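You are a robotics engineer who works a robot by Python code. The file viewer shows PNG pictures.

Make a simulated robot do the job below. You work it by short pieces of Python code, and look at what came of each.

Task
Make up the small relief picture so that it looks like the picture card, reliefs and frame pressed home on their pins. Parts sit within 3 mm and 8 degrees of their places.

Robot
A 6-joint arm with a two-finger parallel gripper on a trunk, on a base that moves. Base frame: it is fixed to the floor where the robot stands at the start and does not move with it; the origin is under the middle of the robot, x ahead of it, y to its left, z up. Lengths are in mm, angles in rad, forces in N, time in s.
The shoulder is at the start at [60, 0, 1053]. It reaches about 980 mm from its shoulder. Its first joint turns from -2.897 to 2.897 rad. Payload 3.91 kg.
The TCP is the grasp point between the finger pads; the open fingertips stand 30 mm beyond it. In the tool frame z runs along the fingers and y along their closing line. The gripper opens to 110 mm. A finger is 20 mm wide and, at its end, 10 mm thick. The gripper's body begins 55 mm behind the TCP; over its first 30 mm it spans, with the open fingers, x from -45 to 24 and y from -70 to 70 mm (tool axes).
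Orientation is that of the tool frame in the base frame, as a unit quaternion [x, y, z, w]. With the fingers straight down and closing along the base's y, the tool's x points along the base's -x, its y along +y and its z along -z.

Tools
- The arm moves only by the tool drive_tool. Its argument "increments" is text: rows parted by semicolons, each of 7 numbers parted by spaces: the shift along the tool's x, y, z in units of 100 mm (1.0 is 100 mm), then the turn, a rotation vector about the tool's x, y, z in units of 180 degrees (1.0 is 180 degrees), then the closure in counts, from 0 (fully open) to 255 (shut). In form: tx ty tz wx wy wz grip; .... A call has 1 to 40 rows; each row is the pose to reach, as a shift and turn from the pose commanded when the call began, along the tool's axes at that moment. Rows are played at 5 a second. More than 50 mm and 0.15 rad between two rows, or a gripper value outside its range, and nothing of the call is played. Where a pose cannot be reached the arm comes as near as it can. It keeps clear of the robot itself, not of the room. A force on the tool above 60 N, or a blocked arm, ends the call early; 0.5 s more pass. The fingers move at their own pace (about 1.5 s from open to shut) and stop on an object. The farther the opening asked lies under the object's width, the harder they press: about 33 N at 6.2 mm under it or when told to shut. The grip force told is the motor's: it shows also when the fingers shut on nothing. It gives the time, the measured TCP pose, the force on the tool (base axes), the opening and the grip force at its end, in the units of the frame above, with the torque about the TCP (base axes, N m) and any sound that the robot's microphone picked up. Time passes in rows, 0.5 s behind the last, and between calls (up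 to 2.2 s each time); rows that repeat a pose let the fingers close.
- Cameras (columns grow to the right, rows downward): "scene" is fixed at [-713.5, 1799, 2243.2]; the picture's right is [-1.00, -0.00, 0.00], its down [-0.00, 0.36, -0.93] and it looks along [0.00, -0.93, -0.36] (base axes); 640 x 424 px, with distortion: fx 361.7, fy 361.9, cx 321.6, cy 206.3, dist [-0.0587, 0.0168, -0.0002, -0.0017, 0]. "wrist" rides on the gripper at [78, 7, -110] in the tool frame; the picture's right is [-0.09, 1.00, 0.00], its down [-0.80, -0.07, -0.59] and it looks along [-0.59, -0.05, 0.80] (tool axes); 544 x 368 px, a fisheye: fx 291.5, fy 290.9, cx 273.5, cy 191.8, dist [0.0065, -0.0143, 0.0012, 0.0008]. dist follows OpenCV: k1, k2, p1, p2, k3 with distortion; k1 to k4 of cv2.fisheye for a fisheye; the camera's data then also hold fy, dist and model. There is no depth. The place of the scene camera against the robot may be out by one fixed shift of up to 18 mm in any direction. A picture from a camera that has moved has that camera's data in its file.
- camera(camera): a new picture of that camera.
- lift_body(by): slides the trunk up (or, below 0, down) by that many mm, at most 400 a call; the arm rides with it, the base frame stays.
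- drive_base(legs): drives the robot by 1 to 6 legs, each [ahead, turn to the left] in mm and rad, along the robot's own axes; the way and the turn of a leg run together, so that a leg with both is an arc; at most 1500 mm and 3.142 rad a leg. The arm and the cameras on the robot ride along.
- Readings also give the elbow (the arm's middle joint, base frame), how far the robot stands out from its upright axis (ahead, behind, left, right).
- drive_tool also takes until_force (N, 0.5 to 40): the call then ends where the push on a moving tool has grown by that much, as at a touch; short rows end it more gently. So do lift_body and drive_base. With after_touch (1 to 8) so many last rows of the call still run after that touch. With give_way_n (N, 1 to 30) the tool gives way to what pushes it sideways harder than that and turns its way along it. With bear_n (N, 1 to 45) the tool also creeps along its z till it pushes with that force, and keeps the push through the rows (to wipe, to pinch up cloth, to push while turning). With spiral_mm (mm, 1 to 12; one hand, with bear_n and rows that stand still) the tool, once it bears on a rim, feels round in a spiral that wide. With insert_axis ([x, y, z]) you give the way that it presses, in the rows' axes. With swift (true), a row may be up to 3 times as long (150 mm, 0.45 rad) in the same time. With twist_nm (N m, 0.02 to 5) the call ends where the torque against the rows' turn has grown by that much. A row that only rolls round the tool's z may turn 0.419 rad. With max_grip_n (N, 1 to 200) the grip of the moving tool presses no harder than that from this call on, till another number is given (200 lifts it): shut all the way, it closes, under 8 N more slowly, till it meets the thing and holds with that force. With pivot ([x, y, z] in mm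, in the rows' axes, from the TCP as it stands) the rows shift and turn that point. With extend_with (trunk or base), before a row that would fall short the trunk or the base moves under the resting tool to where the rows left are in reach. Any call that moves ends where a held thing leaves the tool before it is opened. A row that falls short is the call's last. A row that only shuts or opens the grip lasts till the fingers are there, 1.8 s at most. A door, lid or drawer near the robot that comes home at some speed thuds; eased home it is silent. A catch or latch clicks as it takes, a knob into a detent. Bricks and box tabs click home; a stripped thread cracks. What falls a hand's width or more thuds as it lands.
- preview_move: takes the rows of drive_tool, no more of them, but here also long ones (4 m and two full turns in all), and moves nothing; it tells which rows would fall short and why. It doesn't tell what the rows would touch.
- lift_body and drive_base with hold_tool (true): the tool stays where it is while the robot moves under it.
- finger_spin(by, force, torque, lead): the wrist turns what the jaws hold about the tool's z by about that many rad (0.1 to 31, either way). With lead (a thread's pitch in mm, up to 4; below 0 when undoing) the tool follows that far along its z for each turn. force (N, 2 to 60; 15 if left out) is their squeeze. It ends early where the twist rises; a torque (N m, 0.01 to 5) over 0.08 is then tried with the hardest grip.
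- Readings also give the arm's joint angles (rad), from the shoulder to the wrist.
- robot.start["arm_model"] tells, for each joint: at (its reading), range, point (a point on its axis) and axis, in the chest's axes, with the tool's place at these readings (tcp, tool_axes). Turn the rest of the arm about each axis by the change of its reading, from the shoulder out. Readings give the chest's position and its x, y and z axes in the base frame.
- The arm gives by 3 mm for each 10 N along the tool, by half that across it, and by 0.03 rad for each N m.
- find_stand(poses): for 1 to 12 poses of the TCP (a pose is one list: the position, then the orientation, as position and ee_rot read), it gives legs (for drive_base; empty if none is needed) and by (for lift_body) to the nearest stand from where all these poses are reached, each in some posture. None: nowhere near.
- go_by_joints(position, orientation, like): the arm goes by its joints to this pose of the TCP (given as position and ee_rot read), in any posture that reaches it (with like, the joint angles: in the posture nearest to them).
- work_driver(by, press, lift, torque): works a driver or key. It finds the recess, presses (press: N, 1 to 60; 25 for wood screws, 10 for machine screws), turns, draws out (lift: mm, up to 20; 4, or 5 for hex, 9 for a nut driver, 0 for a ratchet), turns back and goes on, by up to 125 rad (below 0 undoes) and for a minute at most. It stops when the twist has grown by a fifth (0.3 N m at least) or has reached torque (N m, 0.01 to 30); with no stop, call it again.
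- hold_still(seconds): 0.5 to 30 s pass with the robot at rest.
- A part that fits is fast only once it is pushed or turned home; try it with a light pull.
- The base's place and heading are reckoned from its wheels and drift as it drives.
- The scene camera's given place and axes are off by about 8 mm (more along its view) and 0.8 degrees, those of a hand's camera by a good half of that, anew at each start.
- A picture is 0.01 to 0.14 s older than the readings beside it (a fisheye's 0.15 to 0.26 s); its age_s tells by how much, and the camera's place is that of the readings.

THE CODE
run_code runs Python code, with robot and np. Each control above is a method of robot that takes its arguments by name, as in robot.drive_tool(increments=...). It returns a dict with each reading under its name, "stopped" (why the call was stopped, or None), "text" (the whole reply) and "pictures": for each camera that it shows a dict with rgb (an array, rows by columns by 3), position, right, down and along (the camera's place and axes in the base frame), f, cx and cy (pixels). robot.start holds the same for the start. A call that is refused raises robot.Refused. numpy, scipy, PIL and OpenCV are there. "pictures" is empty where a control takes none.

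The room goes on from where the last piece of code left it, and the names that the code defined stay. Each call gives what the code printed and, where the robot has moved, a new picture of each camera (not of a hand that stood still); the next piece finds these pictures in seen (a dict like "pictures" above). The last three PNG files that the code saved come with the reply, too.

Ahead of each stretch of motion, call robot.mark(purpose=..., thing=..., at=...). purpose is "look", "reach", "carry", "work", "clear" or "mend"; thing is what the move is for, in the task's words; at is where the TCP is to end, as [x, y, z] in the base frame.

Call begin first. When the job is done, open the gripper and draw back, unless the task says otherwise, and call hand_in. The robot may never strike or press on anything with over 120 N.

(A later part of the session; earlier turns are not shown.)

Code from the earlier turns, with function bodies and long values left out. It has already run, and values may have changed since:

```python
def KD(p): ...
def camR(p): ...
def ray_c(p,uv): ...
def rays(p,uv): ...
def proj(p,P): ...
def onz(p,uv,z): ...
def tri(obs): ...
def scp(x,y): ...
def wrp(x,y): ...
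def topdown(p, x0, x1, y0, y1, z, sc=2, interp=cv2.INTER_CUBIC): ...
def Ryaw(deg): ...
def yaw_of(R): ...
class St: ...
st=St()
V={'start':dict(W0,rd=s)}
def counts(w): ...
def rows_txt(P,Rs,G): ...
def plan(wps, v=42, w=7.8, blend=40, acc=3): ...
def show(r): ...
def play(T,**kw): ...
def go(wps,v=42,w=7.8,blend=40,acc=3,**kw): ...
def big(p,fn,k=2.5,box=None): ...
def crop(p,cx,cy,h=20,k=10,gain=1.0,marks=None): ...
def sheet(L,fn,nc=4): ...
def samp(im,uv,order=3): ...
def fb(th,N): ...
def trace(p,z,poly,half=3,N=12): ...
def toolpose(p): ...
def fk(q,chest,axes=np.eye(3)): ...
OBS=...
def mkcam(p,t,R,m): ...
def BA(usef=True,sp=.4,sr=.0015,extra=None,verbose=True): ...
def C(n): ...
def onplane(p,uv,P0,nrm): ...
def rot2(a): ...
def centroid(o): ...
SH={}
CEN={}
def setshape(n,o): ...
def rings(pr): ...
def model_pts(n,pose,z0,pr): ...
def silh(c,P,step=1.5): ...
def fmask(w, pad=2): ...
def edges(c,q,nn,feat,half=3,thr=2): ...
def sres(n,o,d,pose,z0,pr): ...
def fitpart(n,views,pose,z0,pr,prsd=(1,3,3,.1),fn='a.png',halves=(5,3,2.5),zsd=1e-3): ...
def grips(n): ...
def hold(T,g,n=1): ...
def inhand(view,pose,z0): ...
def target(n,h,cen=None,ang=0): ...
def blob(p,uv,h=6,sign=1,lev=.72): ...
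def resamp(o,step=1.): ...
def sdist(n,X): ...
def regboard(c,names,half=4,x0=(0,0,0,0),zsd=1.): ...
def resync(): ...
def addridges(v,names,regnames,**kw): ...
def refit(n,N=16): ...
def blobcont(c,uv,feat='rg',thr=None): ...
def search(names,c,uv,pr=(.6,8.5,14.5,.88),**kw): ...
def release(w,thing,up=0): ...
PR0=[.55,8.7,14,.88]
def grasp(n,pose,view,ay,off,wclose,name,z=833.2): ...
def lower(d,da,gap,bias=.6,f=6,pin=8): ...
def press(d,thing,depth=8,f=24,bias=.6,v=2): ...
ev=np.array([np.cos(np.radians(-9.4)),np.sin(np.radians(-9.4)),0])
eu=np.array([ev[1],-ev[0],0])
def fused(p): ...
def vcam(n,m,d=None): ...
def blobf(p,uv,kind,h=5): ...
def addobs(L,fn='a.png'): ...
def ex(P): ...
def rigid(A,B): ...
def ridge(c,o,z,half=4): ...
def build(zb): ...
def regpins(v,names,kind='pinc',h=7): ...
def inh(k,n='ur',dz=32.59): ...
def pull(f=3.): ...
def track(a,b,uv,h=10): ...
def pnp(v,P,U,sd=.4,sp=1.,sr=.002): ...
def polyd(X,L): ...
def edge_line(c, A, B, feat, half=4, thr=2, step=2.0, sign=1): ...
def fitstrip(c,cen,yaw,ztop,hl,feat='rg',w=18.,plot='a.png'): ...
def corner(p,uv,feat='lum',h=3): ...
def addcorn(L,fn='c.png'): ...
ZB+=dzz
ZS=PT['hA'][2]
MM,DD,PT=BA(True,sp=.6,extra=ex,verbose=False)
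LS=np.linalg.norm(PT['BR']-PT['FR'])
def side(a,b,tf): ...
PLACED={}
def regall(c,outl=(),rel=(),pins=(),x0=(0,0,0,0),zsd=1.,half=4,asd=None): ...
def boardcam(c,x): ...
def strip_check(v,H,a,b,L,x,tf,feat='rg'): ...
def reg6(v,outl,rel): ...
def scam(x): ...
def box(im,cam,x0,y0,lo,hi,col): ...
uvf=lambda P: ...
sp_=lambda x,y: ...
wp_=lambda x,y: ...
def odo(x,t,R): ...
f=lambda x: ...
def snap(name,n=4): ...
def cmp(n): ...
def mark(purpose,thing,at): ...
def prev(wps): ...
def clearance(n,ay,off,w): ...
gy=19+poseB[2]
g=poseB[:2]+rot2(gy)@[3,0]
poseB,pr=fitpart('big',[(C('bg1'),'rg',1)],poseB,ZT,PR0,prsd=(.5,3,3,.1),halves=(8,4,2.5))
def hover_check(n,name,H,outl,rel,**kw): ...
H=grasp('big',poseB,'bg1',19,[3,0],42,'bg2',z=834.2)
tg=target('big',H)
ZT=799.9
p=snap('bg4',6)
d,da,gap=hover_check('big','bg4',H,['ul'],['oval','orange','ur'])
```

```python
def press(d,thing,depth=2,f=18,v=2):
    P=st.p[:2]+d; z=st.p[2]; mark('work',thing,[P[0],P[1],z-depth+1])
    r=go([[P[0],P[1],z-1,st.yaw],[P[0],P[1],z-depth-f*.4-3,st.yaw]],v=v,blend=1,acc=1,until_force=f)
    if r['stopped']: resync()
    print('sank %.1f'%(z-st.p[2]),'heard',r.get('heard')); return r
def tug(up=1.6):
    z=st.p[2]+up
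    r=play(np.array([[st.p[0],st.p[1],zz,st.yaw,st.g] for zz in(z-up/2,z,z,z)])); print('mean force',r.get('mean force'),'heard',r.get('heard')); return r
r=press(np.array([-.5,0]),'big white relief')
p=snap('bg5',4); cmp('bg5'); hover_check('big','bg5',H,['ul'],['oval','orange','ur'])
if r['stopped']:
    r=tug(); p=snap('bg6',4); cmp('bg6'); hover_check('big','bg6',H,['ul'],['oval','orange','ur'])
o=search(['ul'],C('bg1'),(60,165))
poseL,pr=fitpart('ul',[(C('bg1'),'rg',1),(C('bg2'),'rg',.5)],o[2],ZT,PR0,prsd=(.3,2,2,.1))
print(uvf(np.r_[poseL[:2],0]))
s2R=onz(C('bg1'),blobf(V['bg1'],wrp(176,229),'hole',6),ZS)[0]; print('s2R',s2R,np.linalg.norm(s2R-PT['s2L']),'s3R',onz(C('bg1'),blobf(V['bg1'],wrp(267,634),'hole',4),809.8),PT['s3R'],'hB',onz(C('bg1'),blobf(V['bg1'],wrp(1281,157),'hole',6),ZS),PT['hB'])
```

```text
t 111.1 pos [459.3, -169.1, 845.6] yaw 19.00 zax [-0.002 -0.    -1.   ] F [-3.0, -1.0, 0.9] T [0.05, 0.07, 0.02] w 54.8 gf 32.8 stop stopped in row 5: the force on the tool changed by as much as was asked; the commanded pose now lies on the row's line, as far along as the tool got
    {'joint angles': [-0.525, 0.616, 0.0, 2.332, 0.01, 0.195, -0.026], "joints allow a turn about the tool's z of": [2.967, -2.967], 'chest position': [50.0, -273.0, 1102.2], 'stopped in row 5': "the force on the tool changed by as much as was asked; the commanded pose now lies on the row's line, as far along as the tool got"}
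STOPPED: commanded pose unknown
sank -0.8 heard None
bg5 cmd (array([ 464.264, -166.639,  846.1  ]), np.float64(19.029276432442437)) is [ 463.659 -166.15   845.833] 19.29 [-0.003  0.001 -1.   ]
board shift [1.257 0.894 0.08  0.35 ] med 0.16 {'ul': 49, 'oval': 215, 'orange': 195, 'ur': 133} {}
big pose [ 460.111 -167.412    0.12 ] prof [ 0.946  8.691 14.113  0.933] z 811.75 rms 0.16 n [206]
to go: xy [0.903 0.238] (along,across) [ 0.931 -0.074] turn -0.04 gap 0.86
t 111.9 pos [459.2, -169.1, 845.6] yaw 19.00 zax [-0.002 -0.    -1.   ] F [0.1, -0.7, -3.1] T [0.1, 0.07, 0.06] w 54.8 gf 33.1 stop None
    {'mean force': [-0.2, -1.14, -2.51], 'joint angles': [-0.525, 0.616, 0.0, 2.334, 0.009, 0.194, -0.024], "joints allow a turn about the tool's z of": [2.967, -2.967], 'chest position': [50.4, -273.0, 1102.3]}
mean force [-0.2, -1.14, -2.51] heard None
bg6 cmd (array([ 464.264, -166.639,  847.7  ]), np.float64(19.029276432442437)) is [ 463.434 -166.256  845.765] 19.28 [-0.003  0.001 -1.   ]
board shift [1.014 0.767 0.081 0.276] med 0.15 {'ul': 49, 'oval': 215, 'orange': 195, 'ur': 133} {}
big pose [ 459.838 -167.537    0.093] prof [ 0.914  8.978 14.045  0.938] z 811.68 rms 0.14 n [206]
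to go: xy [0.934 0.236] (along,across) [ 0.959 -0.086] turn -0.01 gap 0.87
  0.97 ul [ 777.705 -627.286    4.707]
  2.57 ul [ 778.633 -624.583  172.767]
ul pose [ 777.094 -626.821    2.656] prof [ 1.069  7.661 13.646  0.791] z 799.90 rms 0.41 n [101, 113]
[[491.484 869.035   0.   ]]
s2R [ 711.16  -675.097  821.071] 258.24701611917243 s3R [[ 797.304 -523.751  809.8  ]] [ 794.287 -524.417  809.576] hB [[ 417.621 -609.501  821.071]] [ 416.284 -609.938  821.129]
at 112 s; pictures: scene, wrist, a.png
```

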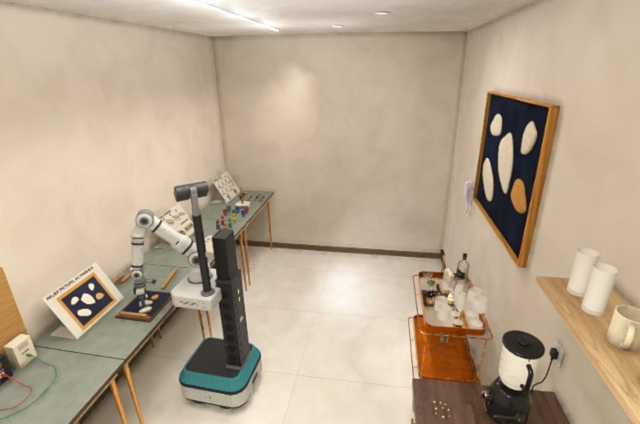

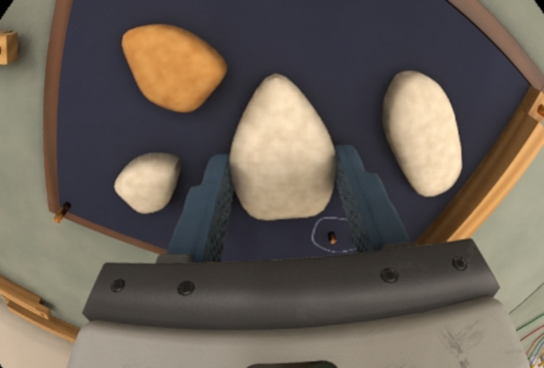

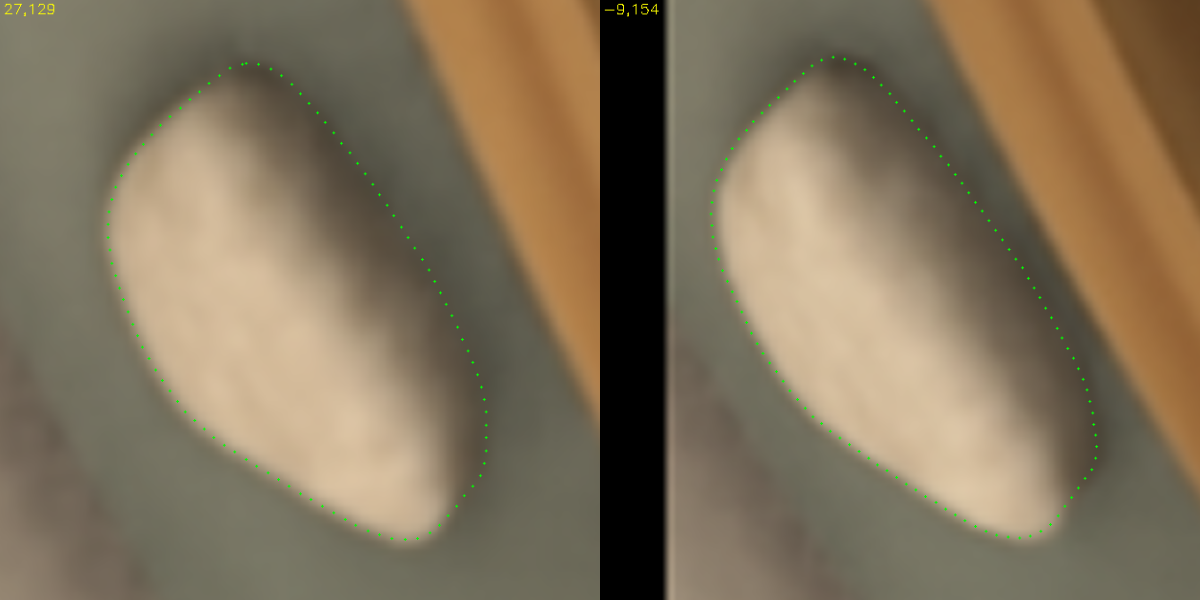

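```python
def release(w,thing,dz=0):
    mark('clear',thing,st.p)
    return play(np.array([np.r_[st.p+[0,0,dz],st.yaw,st.g]]*(1 if dz else 0)+[np.r_[st.p+[0,0,dz],st.yaw,counts(w)]]))
release(66,'big white relief')
gy=90+poseL[2]; g=poseL[:2]+rot2(gy)@[-1,-1]; h=g-ev[:2]*8
mark('reach','last white relief',[g[0],g[1],834])
r=go([[st.p[0],st.p[1],898,st.yaw],[h[0]-8,h[1]+3,898,gy,counts(49)],[h[0],h[1],875,gy]],blend=28)
p=snap('ul1',8); cmp('ul1'); big(p,'b.png')
poseL,pr=fitpart('ul',[(C('ul1'),'rg',1)],poseL,ZT,PR0,prsd=(.5,3,3,.1),halves=(8,4,2.5))
```

```text
t 112.7 pos [460.4, -169.6, 848.2] yaw 19.11 zax [ 0.006  0.001 -1.   ] F [-0.4, 0.2, -0.7] T [-0.01, -0.03, -0.01] w 65.8 gf 0.1 stop None
    {'mean force': [-0.04, -0.04, -0.86], 'joint angles': [-0.527, 0.613, 0.0, 2.339, -0.003, 0.185, -0.01], "joints allow a turn about the tool's z of": [2.967, -2.967], 'chest position': [50.3, -272.9, 1102.4]}
t 116.8 pos [765.1, -631.4, 874.2] yaw 92.43 zax [ 0.003  0.    -1.   ] F [-1.3, 0.2, 0.3] T [0.01, 0.0, -0.02] w 48.3 gf 0.1 stop None
    {'joint angles': [0.278, 1.227, 0.0, 0.782, 0.0, 1.131, -2.1], "joints allow a turn about the tool's z of": [5.061, -0.873], 'chest position': [50.3, -273.1, 1102.4]}
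ul1 cmd (array([ 770.246, -626.467,  875.   ]), np.float64(92.65632511376542)) is [ 770.767 -626.413  873.597] 92.67 [ 0.002 -0.    -1.   ]
ul pose [ 775.053 -627.805    2.619] prof [ 0.528  8.954 13.395  0.854] z 799.90 rms 0.21 n [136]
at 117 s; pictures: scene, wrist, b.png, a.png
```

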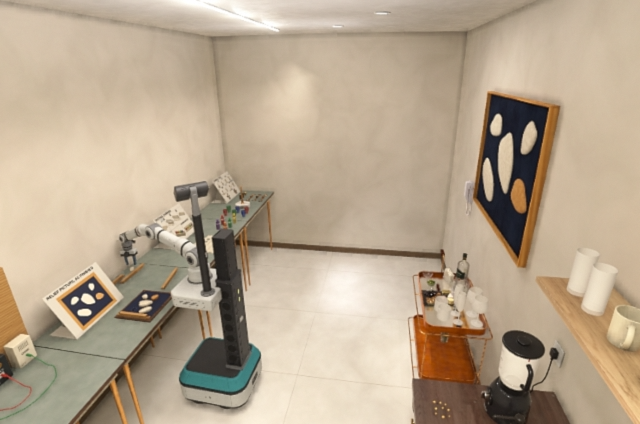

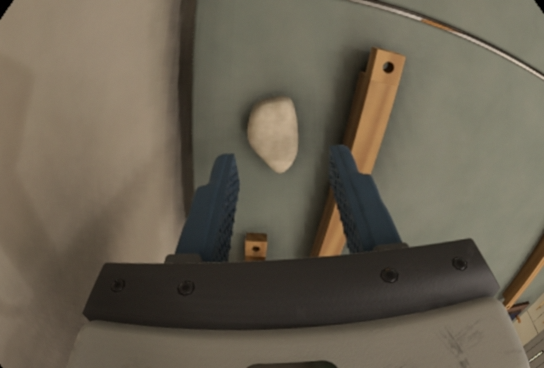

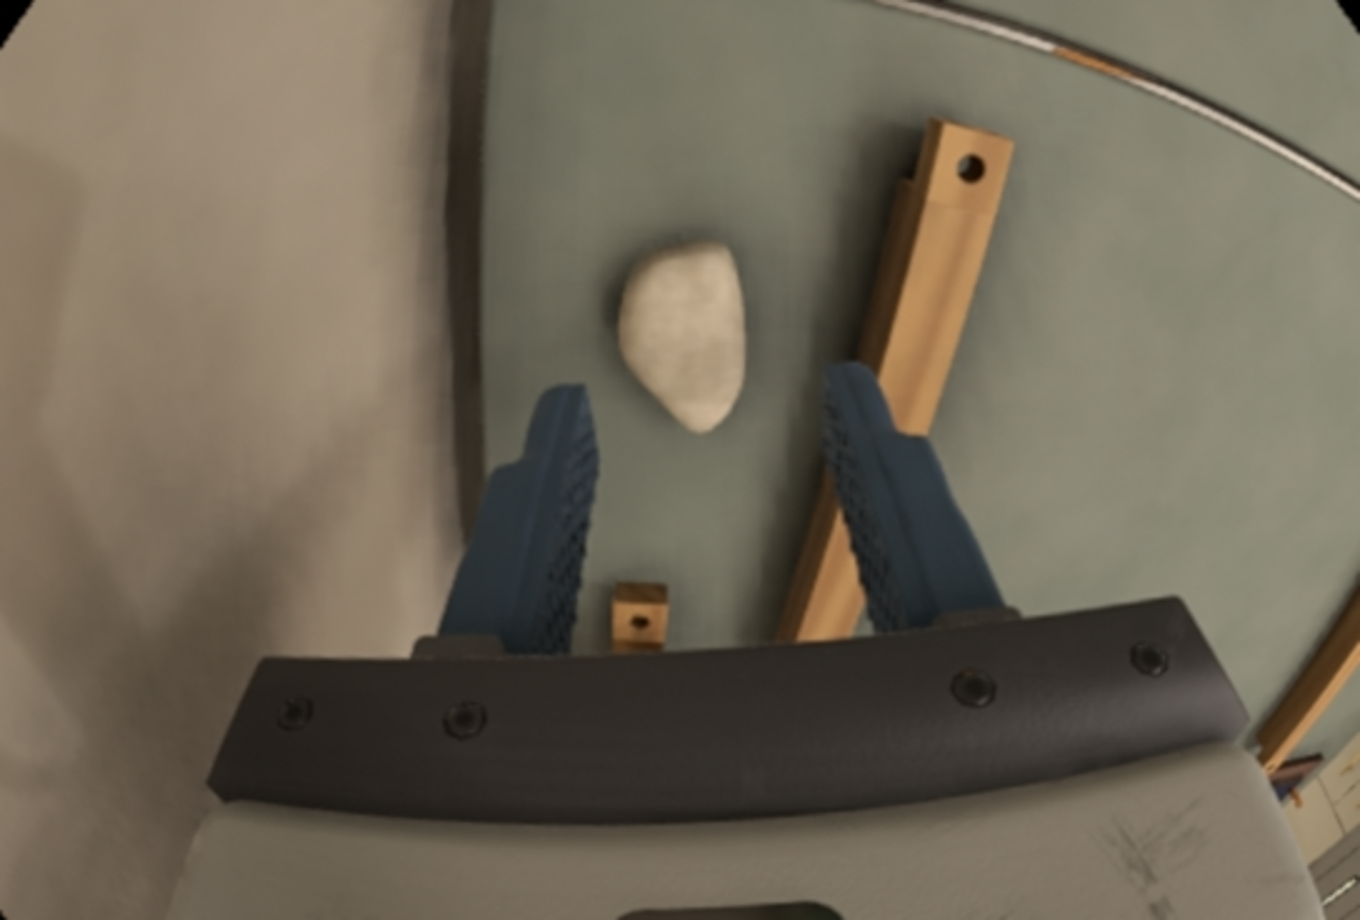

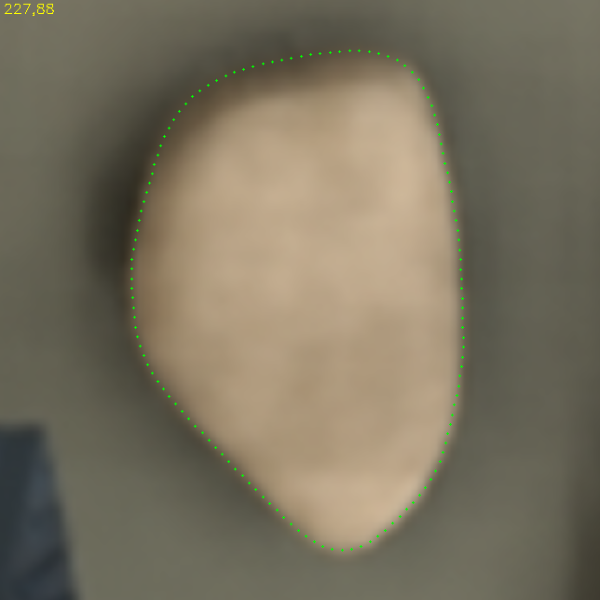

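```python
print('table edge, dark band',uvf(onz(C('ul1'),[wrp(483,250),wrp(447,250)],ZT)))
H=grasp('ul',poseL,'ul1',90,[-1,-1],18,'ul2',z=834.8); tg=target('ul',H,CEN['ul']+[1,.8]); print(H,tg)
assert st.last['width']>29 and st.last['grip_force']>25
mark('carry','last white relief',tg)
r=go([[st.p[0]-4,st.p[1],895,st.yaw],[tg[0],tg[1],893,tg[3]],[tg[0],tg[1],tg[2]+18,tg[3]]],blend=26)
p=snap('ul3',8); cmp('ul3'); big(p,'b.png')
d,da,gap=hover_check('ul','ul3',H,['ul'],['oval','orange','ur'],half=7,x0=(1,.8,0,0))
```

```text
table edge, dark band [[508.807 922.39  799.9  ]
 [508.244 932.249 799.9  ]]
t 119.2 pos [771.6, -632.1, 835.5] yaw 92.43 zax [ 0.001 -0.001 -1.   ] F [0.2, -0.2, 0.0] T [-0.01, -0.01, 0.01] w 31.0 gf 32.6 stop None
    {'joint angles': [0.274, 1.316, 0.0, 0.702, 0.0, 1.121, -2.096], "joints allow a turn about the tool's z of": [5.061, -0.873], 'chest position': [50.5, -273.0, 1102.3]}
ul2 cmd (array([ 775.785, -628.79 ,  834.8  ]), np.float64(92.61863823415848)) is [ 777.382 -627.118  835.474] 92.70 [ 0.002 -0.001 -1.   ]
ul pose [ 776.115 -626.251    3.296] prof [ 0.868  6.398 14.429  0.846] z 799.90 rms 0.26 n [104]
{'off': array([0.925, 1.225]), 'dy': np.float64(89.3998251422833), 'dz': np.float64(35.57415844624052)} [ 510.823 -110.766  846.11    89.4  ]
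t 123.5 pos [507.8, -114.3, 863.3] yaw 89.03 zax [-0.001  0.001 -1.   ] F [-1.2, 0.2, -0.7] T [0.02, 0.01, 0.0] w 31.0 gf 32.7 stop None
    {'joint angles': [-0.613, 0.635, 0.0, 2.149, 0.003, 0.358, -1.155], "joints allow a turn about the tool's z of": [4.189, -1.745], 'chest position': [50.4, -273.0, 1102.4]}
ul3 cmd (array([ 510.823, -110.766,  864.11 ]), np.float64(89.3998251422833)) is [ 510.879 -111.075  863.396] 89.39 [-0.001  0.001 -1.   ]
board shift [1.001 0.487 0.433 0.401] med 0.13 {'ul': 31, 'oval': 167} {}
ul pose [ 509.495 -110.501   -0.099] prof [ 0.683  7.375 15.381  0.856] z 827.82 rms 0.14 n [107]
to go: xy [-0.299  0.762] (along,across) [0.759 0.307] turn 0.53 gap 16.89
at 123 s; pictures: scene, wrist, c.png, b.png, a.png
```

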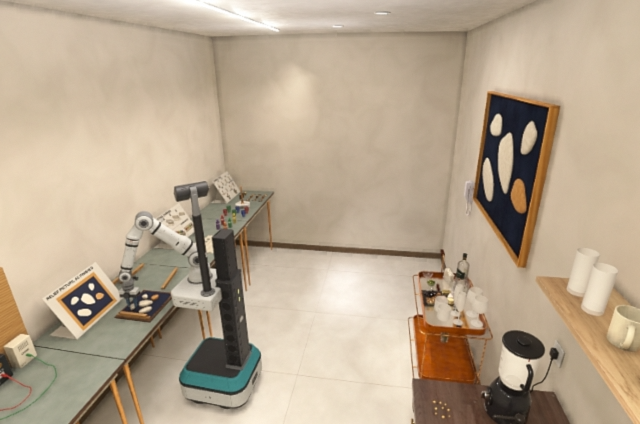

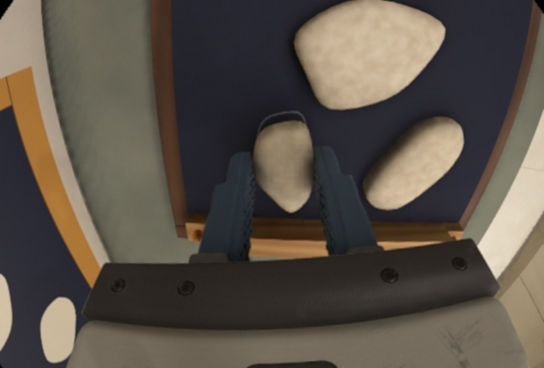

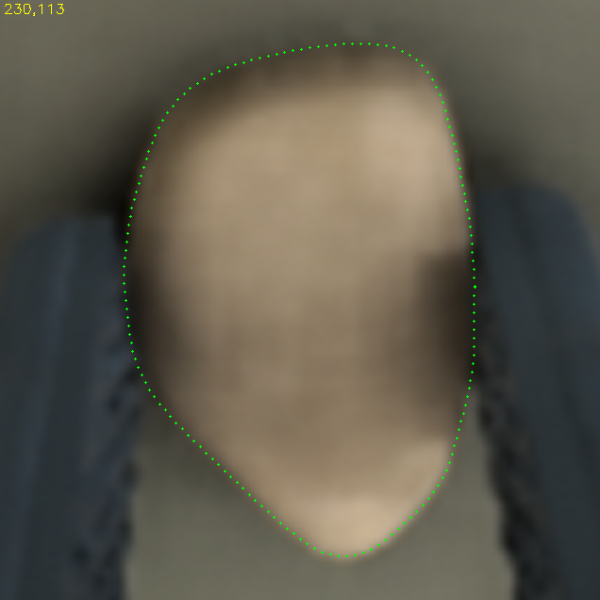

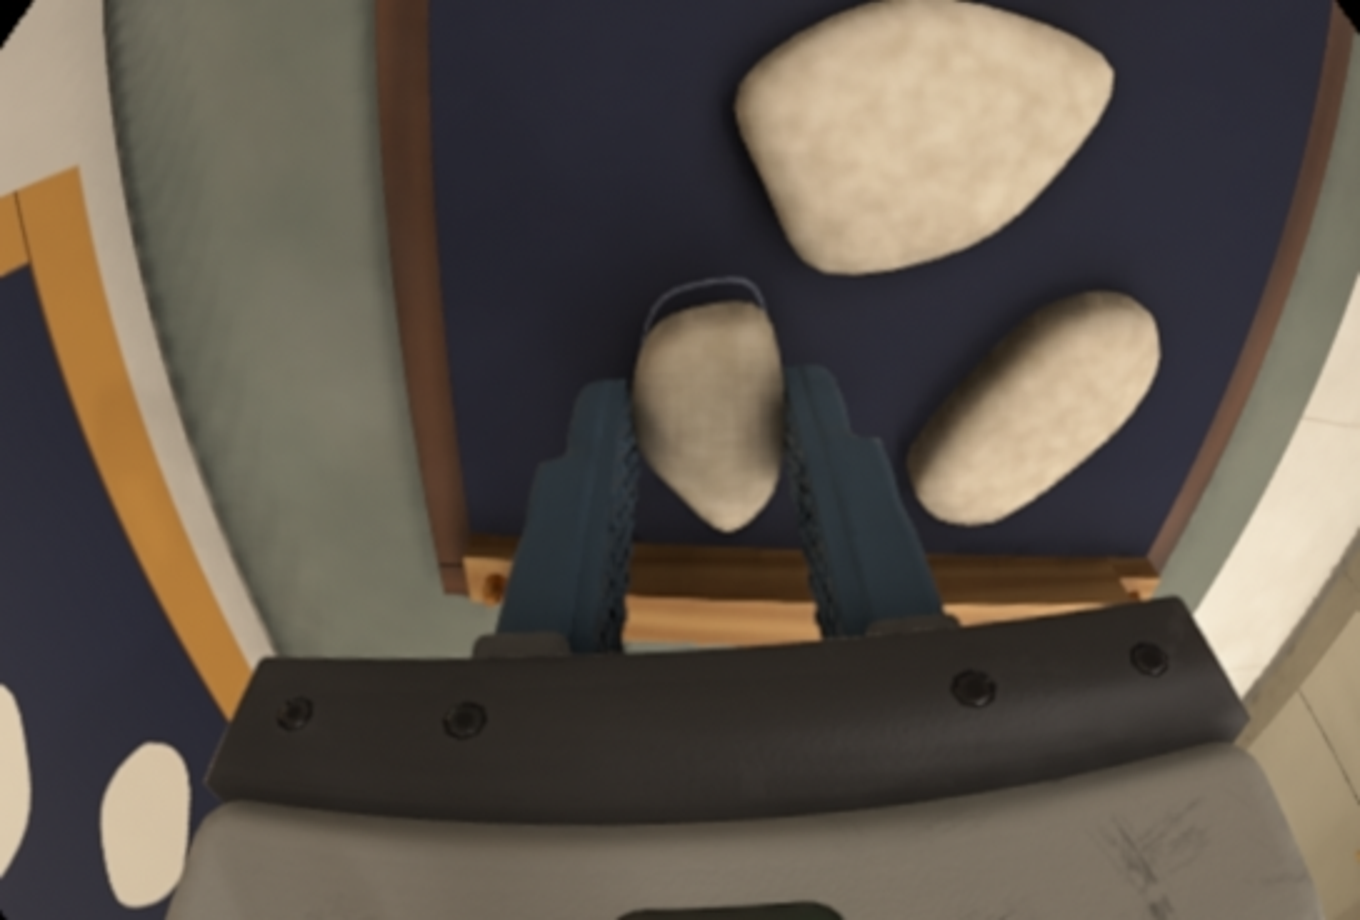

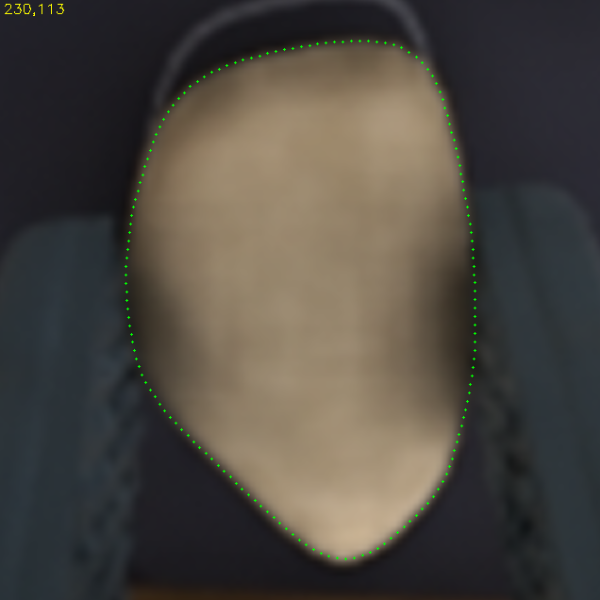

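```python
PLACED['big']=(np.r_[CEN['big'],0],np.array([.85,8.8,14.2,.92]))
d,da,gap=hover_check('ul','ul3',H,['ul'],['oval','big'],x0=(1,.8,0,0))
r=lower(d,da*.7,gap-.5,bias=0,f=6,pin=7.5)
p=snap('ul4',6); cmp('ul4')
d,da,gap=hover_check('ul','ul4',H,[],['oval','big'],x0=(1,.8,0,0))
```

```text
board shift [1.458 0.406 0.482 0.978] med 0.20 {'ul': 31, 'oval': 168, 'big': 229} {}
ul pose [ 509.495 -110.501   -0.099] prof [ 0.683  7.375 15.381  0.856] z 827.82 rms 0.14 n [107]
to go: xy [0.112 0.726] (along,across) [ 0.728 -0.104] turn 0.58 gap 16.31
t 125.2 pos [506.8, -114.1, 846.5] yaw 89.68 zax [ 0.  0. -1.] F [0.0, -0.7, 1.0] T [-0.01, -0.02, 0.02] w 31.0 gf 32.6 stop None
    {'joint angles': [-0.616, 0.674, 0.0, 2.145, 0.0, 0.321, -1.157], "joints allow a turn about the tool's z of": [4.189, -1.745], 'chest position': [51.1, -273.5, 1101.0], 'heard': 'snap'}
ul4 cmd (array([ 510.935, -110.04 ,  847.301]), np.float64(89.80617289305329)) is [ 510.557 -110.583  846.165] 89.95 [ 0.001 -0.    -1.   ]
board shift [ 1.521 -0.109  0.613 -0.199] med 0.18 {'oval': 179, 'big': 250} {}
ul pose [ 509.239 -109.634    0.427] prof [ 0.838  6.549 14.821  0.843] z 810.59 rms 0.17 n [107]
to go: xy [ 0.306 -0.534] (along,across) [-0.534 -0.307] turn 0.19 gap 0.25
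at 125 s; pictures: scene, wrist, a.png
```

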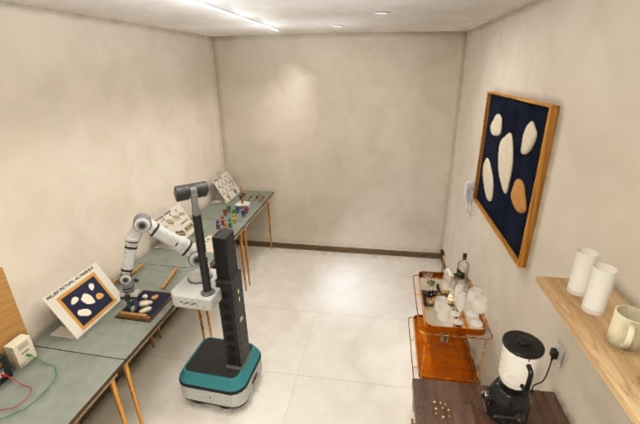

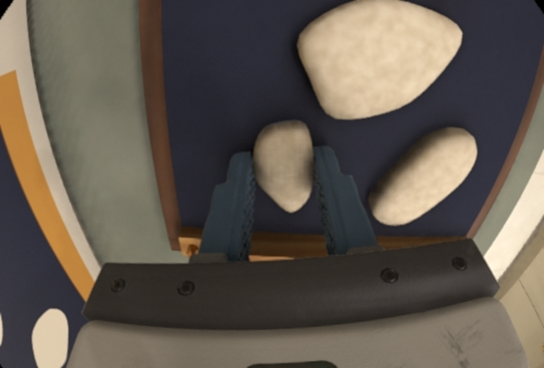

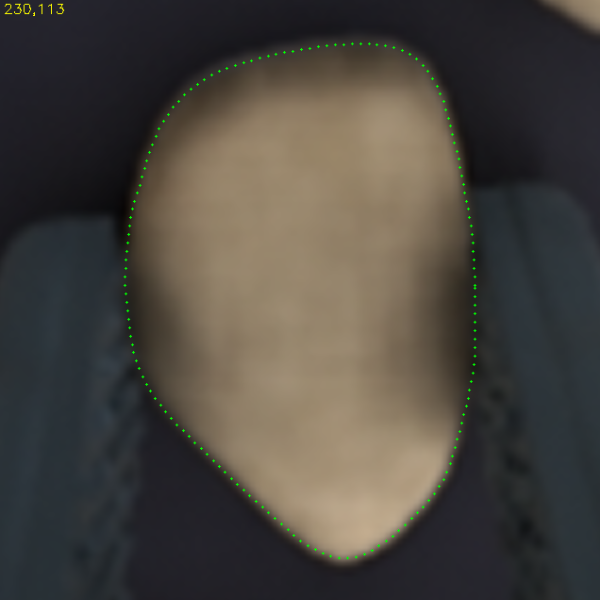

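```python
r=press(np.zeros(2),'last white relief',f=15)
p=snap('ul5',4); cmp('ul5'); hover_check('ul','ul5',H,[],['oval','big'],x0=(1,.8,0,0))
if r['stopped']:
    r=tug(1.3+max(0,r['wrist_force'][2])*.3); p=snap('ul6',4); cmp('ul6'); hover_check('ul','ul6',H,[],['oval','big'],x0=(1,.8,0,0))
for v,a,b in(('ul1',(970,168),(639,623)),):
    print(onz(C(v),blobf(V[v],wrp(*a),'hole',8),ZS),onz(C(v),blobf(V[v],wrp(*b),'hole',5),809.8))
print(onz(C('or1'),blobf(V['or1'],wrp(1294,557),'hole',4),809.8))
```

```text
t 126.7 pos [506.8, -114.1, 846.5] yaw 89.60 zax [ 0.  0. -1.] F [0.0, 0.3, 0.9] T [0.01, -0.01, 0.0] w 31.0 gf 32.9 stop stopped in row 5: the force on the tool changed by as much as was asked; the commanded pose now lies on the row's line, as far along as the tool got
    {'joint angles': [-0.614, 0.675, 0.0, 2.145, 0.002, 0.321, -1.161], "joints allow a turn about the tool's z of": [4.189, -1.745], 'chest position': [50.8, -273.4, 1100.9], 'stopped in row 5': "the force on the tool changed by as much as was asked; the commanded pose now lies on the row's line, as far along as the tool got"}
STOPPED: commanded pose unknown
sank 1.0 heard None
ul5 cmd (array([ 510.935, -110.04 ,  846.304]), np.float64(89.80617289305329)) is [ 510.53  -110.805  846.037] 89.92 [ 0.001  0.    -1.   ]
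board shift [1.434 0.01  0.592 0.607] med 0.17 {'oval': 178, 'big': 254} {}
ul pose [ 509.207 -110.064    0.414] prof [ 0.728  6.99  15.076  0.852] z 810.46 rms 0.16 n [107]
to go: xy [ 0.271 -0.004] (along,across) [-0.003 -0.271] turn 0.18 gap -0.68
t 127.6 pos [506.8, -114.1, 846.5] yaw 89.60 zax [ 0.     0.003 -1.   ] F [0.0, 0.1, 0.7] T [0.02, 0.0, 0.03] w 31.2 gf 33.6 stop None
    {'mean force': [-0.13, 0.19, 0.02], 'joint angles': [-0.614, 0.675, 0.0, 2.143, 0.003, 0.321, -1.162], "joints allow a turn about the tool's z of": [4.189, -1.745], 'chest position': [50.8, -273.5, 1101.0]}
mean force [-0.13, 0.19, 0.02] heard None
ul6 cmd (array([ 510.935, -110.04 ,  847.874]), np.float64(89.80617289305329)) is [ 510.84  -110.677  846.195] 89.91 [ 0.001  0.001 -1.   ]
board shift [1.76  0.182 0.687 0.602] med 0.16 {'oval': 178, 'big': 254} {}
ul pose [ 509.537 -109.881    0.518] prof [ 0.761  6.85  14.89   0.855] z 810.62 rms 0.17 n [110]
to go: xy [0.176 0.073] (along,across) [ 0.073 -0.176] turn 0.17 gap -0.52
[[ 709.394 -675.495  821.071]] [[ 795.144 -524.662  809.8  ]]
[[ 821.481 -323.598  809.8  ]]
at 128 s; pictures: scene, wrist, a.png
```

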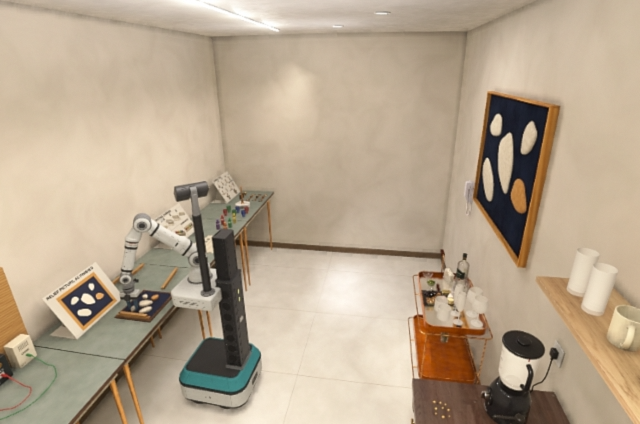

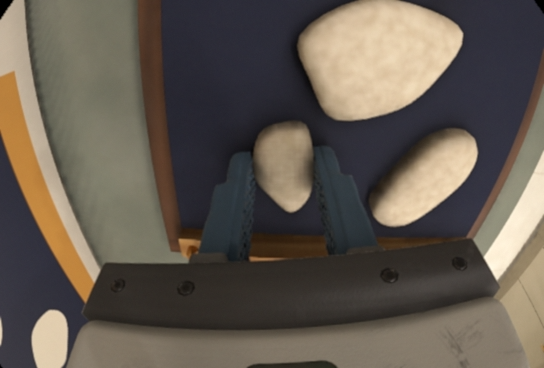

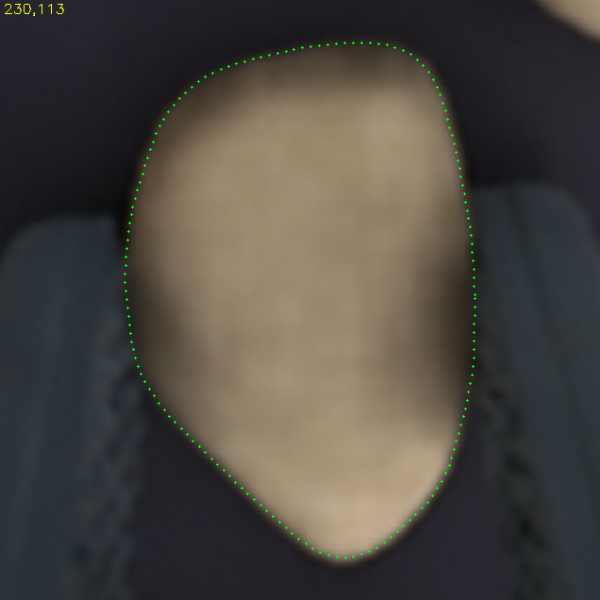

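```python
release(44,'last white relief')
def W(u,v): return (eu*u+ev*v)[:2]
g=np.array([807.8,-424.]); gy=82.5; w1=W(250,640); h=g-ev[:2]*4
mark('reach','second short frame strip',[g[0],g[1],837])
r=go([[st.p[0],st.p[1],900,st.yaw],[w1[0],w1[1],900,85],[h[0],h[1],888,gy]],blend=60)
p=snap('s31',8); cmp('s31'); big(p,'b.png')
cen,sy,w=fitstrip(C('s31'),g,gy,ZS,90)
```

```text
t 128.2 pos [507.2, -112.6, 847.7] yaw 89.60 zax [ 0.     0.003 -1.   ] F [0.7, -0.1, 0.4] T [-0.01, 0.01, 0.0] w 44.0 gf 0.1 stop None
    {'mean force': [-0.27, 0.02, -0.4], 'joint angles': [-0.614, 0.674, 0.0, 2.143, 0.003, 0.325, -1.162], "joints allow a turn about the tool's z of": [4.189, -1.745], 'chest position': [50.8, -273.4, 1101.0]}
t 131.8 pos [799.1, -428.6, 887.8] yaw 82.13 zax [-0.004  0.002 -1.   ] F [0.0, -0.1, -0.1] T [0.02, 0.02, 0.0] w 44.0 gf 0.1 stop None
    {'joint angles': [-0.002, 1.084, 0.0, 1.045, 0.002, 1.018, -1.641], "joints allow a turn about the tool's z of": [4.538, -1.222], 'chest position': [51.1, -273.6, 1101.1]}
s31 cmd (array([ 803.854, -423.347,  888.   ]), np.float64(82.5)) is [ 804.085 -423.672  886.938] 82.37 [-0.004  0.002 -1.   ]
strip [ 809.397 -424.21 ] yaw 82.29 w 18.26 taper/100 0.16 med 0.06 [87, 88] -84.0 90.0
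at 132 s; pictures: scene, wrist, b.png, a.png
```

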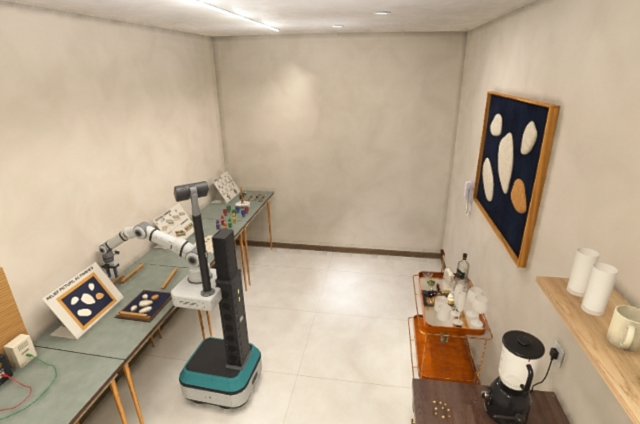

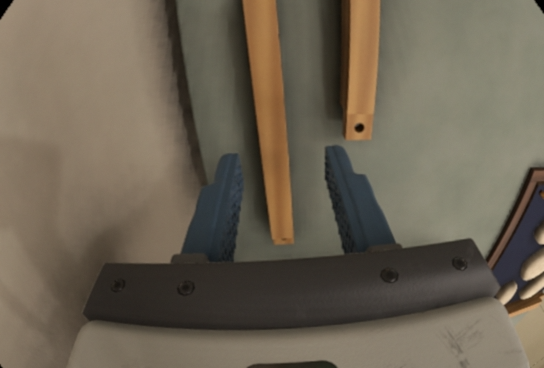

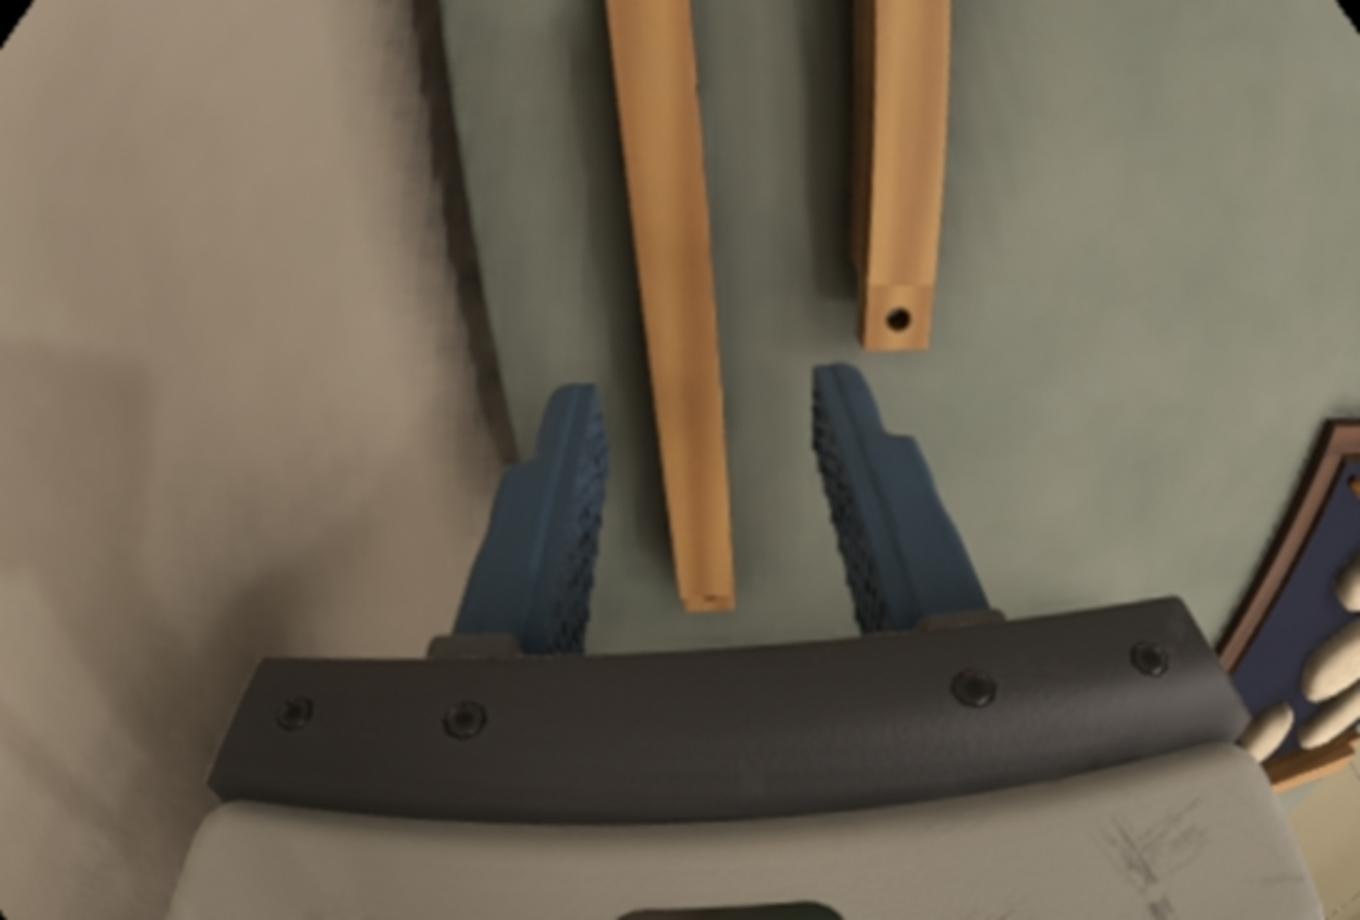

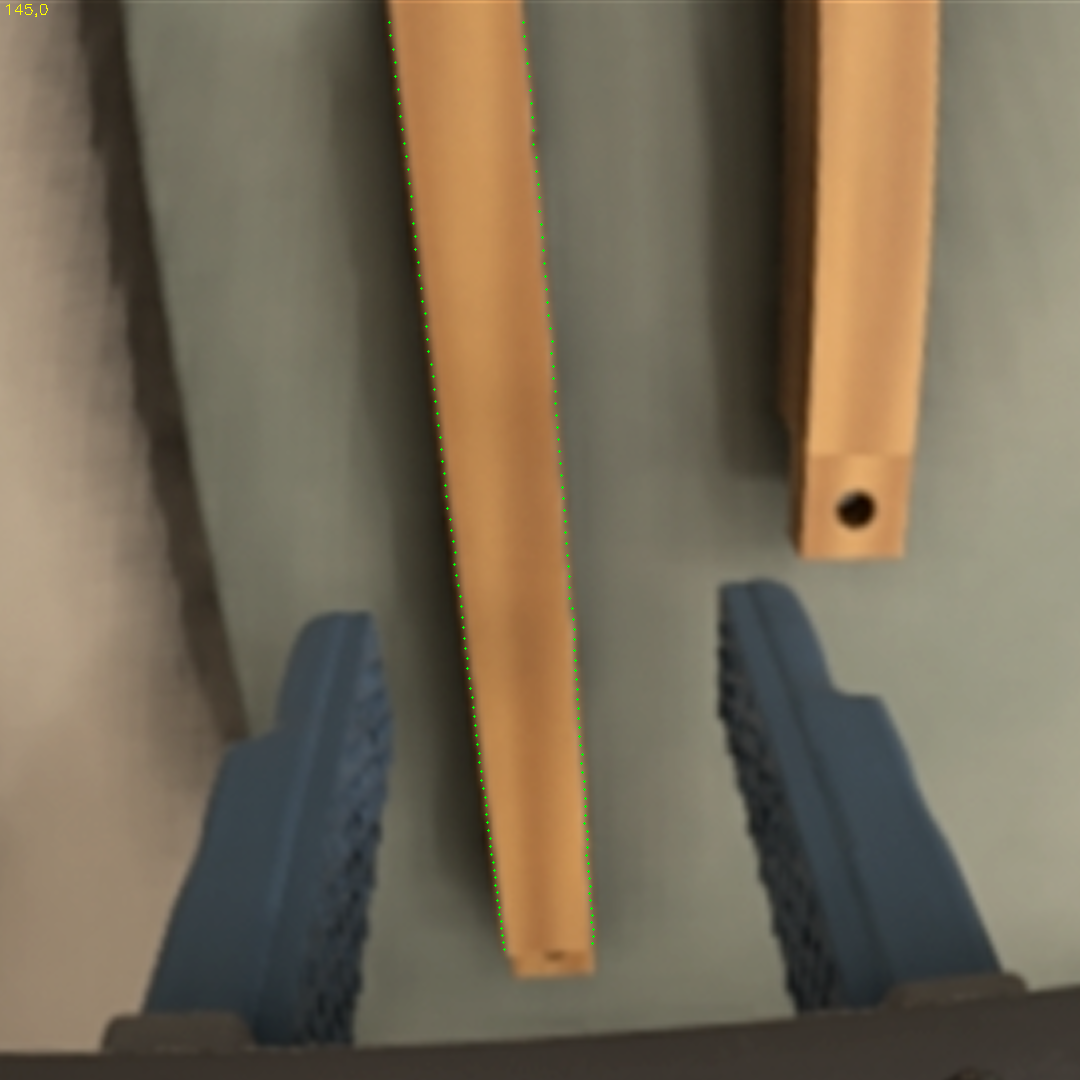

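```python
c=C('s31'); a=onz(c,blobf(c,wrp(898,319),'hole',8),ZS)[0]; rel31=(a[:2]-cen)@rot2(sy)
far=((onz(c,[wrp(684,611),wrp(735,609)],PT['s4R'][2])[:,:2]-cen)@rot2(sy))[:,0].mean()
cu=C('ur1'); rr=(onz(cu,OBS['s2L']['ur1'][:2],ZS)[0]-onz(cu,OBS['s3R']['ur1'][:2],810)[0])[:2]@rot2(sy)
print('s2L rel',rel31,'far end',far,'-> s2L from centre',rel31[0]-(far-111.2),'| from near hole',rr[0]-LS/2,rr[1])
t,R=c['tool']; g=cen+(st.p[:2]-t[:2])*.6
r=play(hold(plan([[g[0],g[1],838.5,sy,counts(38)]],v=20,acc=2),counts(5)))
p=snap('s32',8); cmp('s32'); big(p,'b.png')
c=C('s32'); cen2,sy2,w=fitstrip(c,cen,sy,ZS,90); t,R=c['tool']
a2=onz(c,blobf(c,proj(c,a)[0],'hole',11),ZS)[0]; print('s2L',(a2[:2]-cen2)@rot2(sy2),'tool',(t[:2]-cen2)@rot2(sy2))
```

```text
s2L rel [-2.974 56.849] far end 110.95752955965696 -> s2L from centre -2.731462586562543 | from near hole -4.010452354726297 56.538488216412524
t 134.2 pos [805.2, -428.6, 837.2] yaw 82.13 zax [ 0.003 -0.    -1.   ] F [0.9, -0.4, -1.1] T [0.04, 0.0, -0.01] w 17.0 gf 32.8 stop None
    {'joint angles': [-0.003, 1.176, 0.0, 0.995, 0.002, 0.97, -1.639], "joints allow a turn about the tool's z of": [4.538, -1.222], 'chest position': [51.0, -273.5, 1101.0]}
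s32 cmd (array([ 809.258, -424.015,  838.5  ]), np.float64(82.28754788411838)) is [ 809.777 -424.113  837.609] 82.39 [ 0.001  0.002 -1.   ]
strip [ 809.856 -424.272] yaw 82.09 w 18.23 taper/100 0.21 med 0.05 [46, 47] -82.0 58.0
s2L [-3.416 58.586] tool [0.147 0.101]
at 134 s; pictures: scene, wrist, b.png, a.png
```

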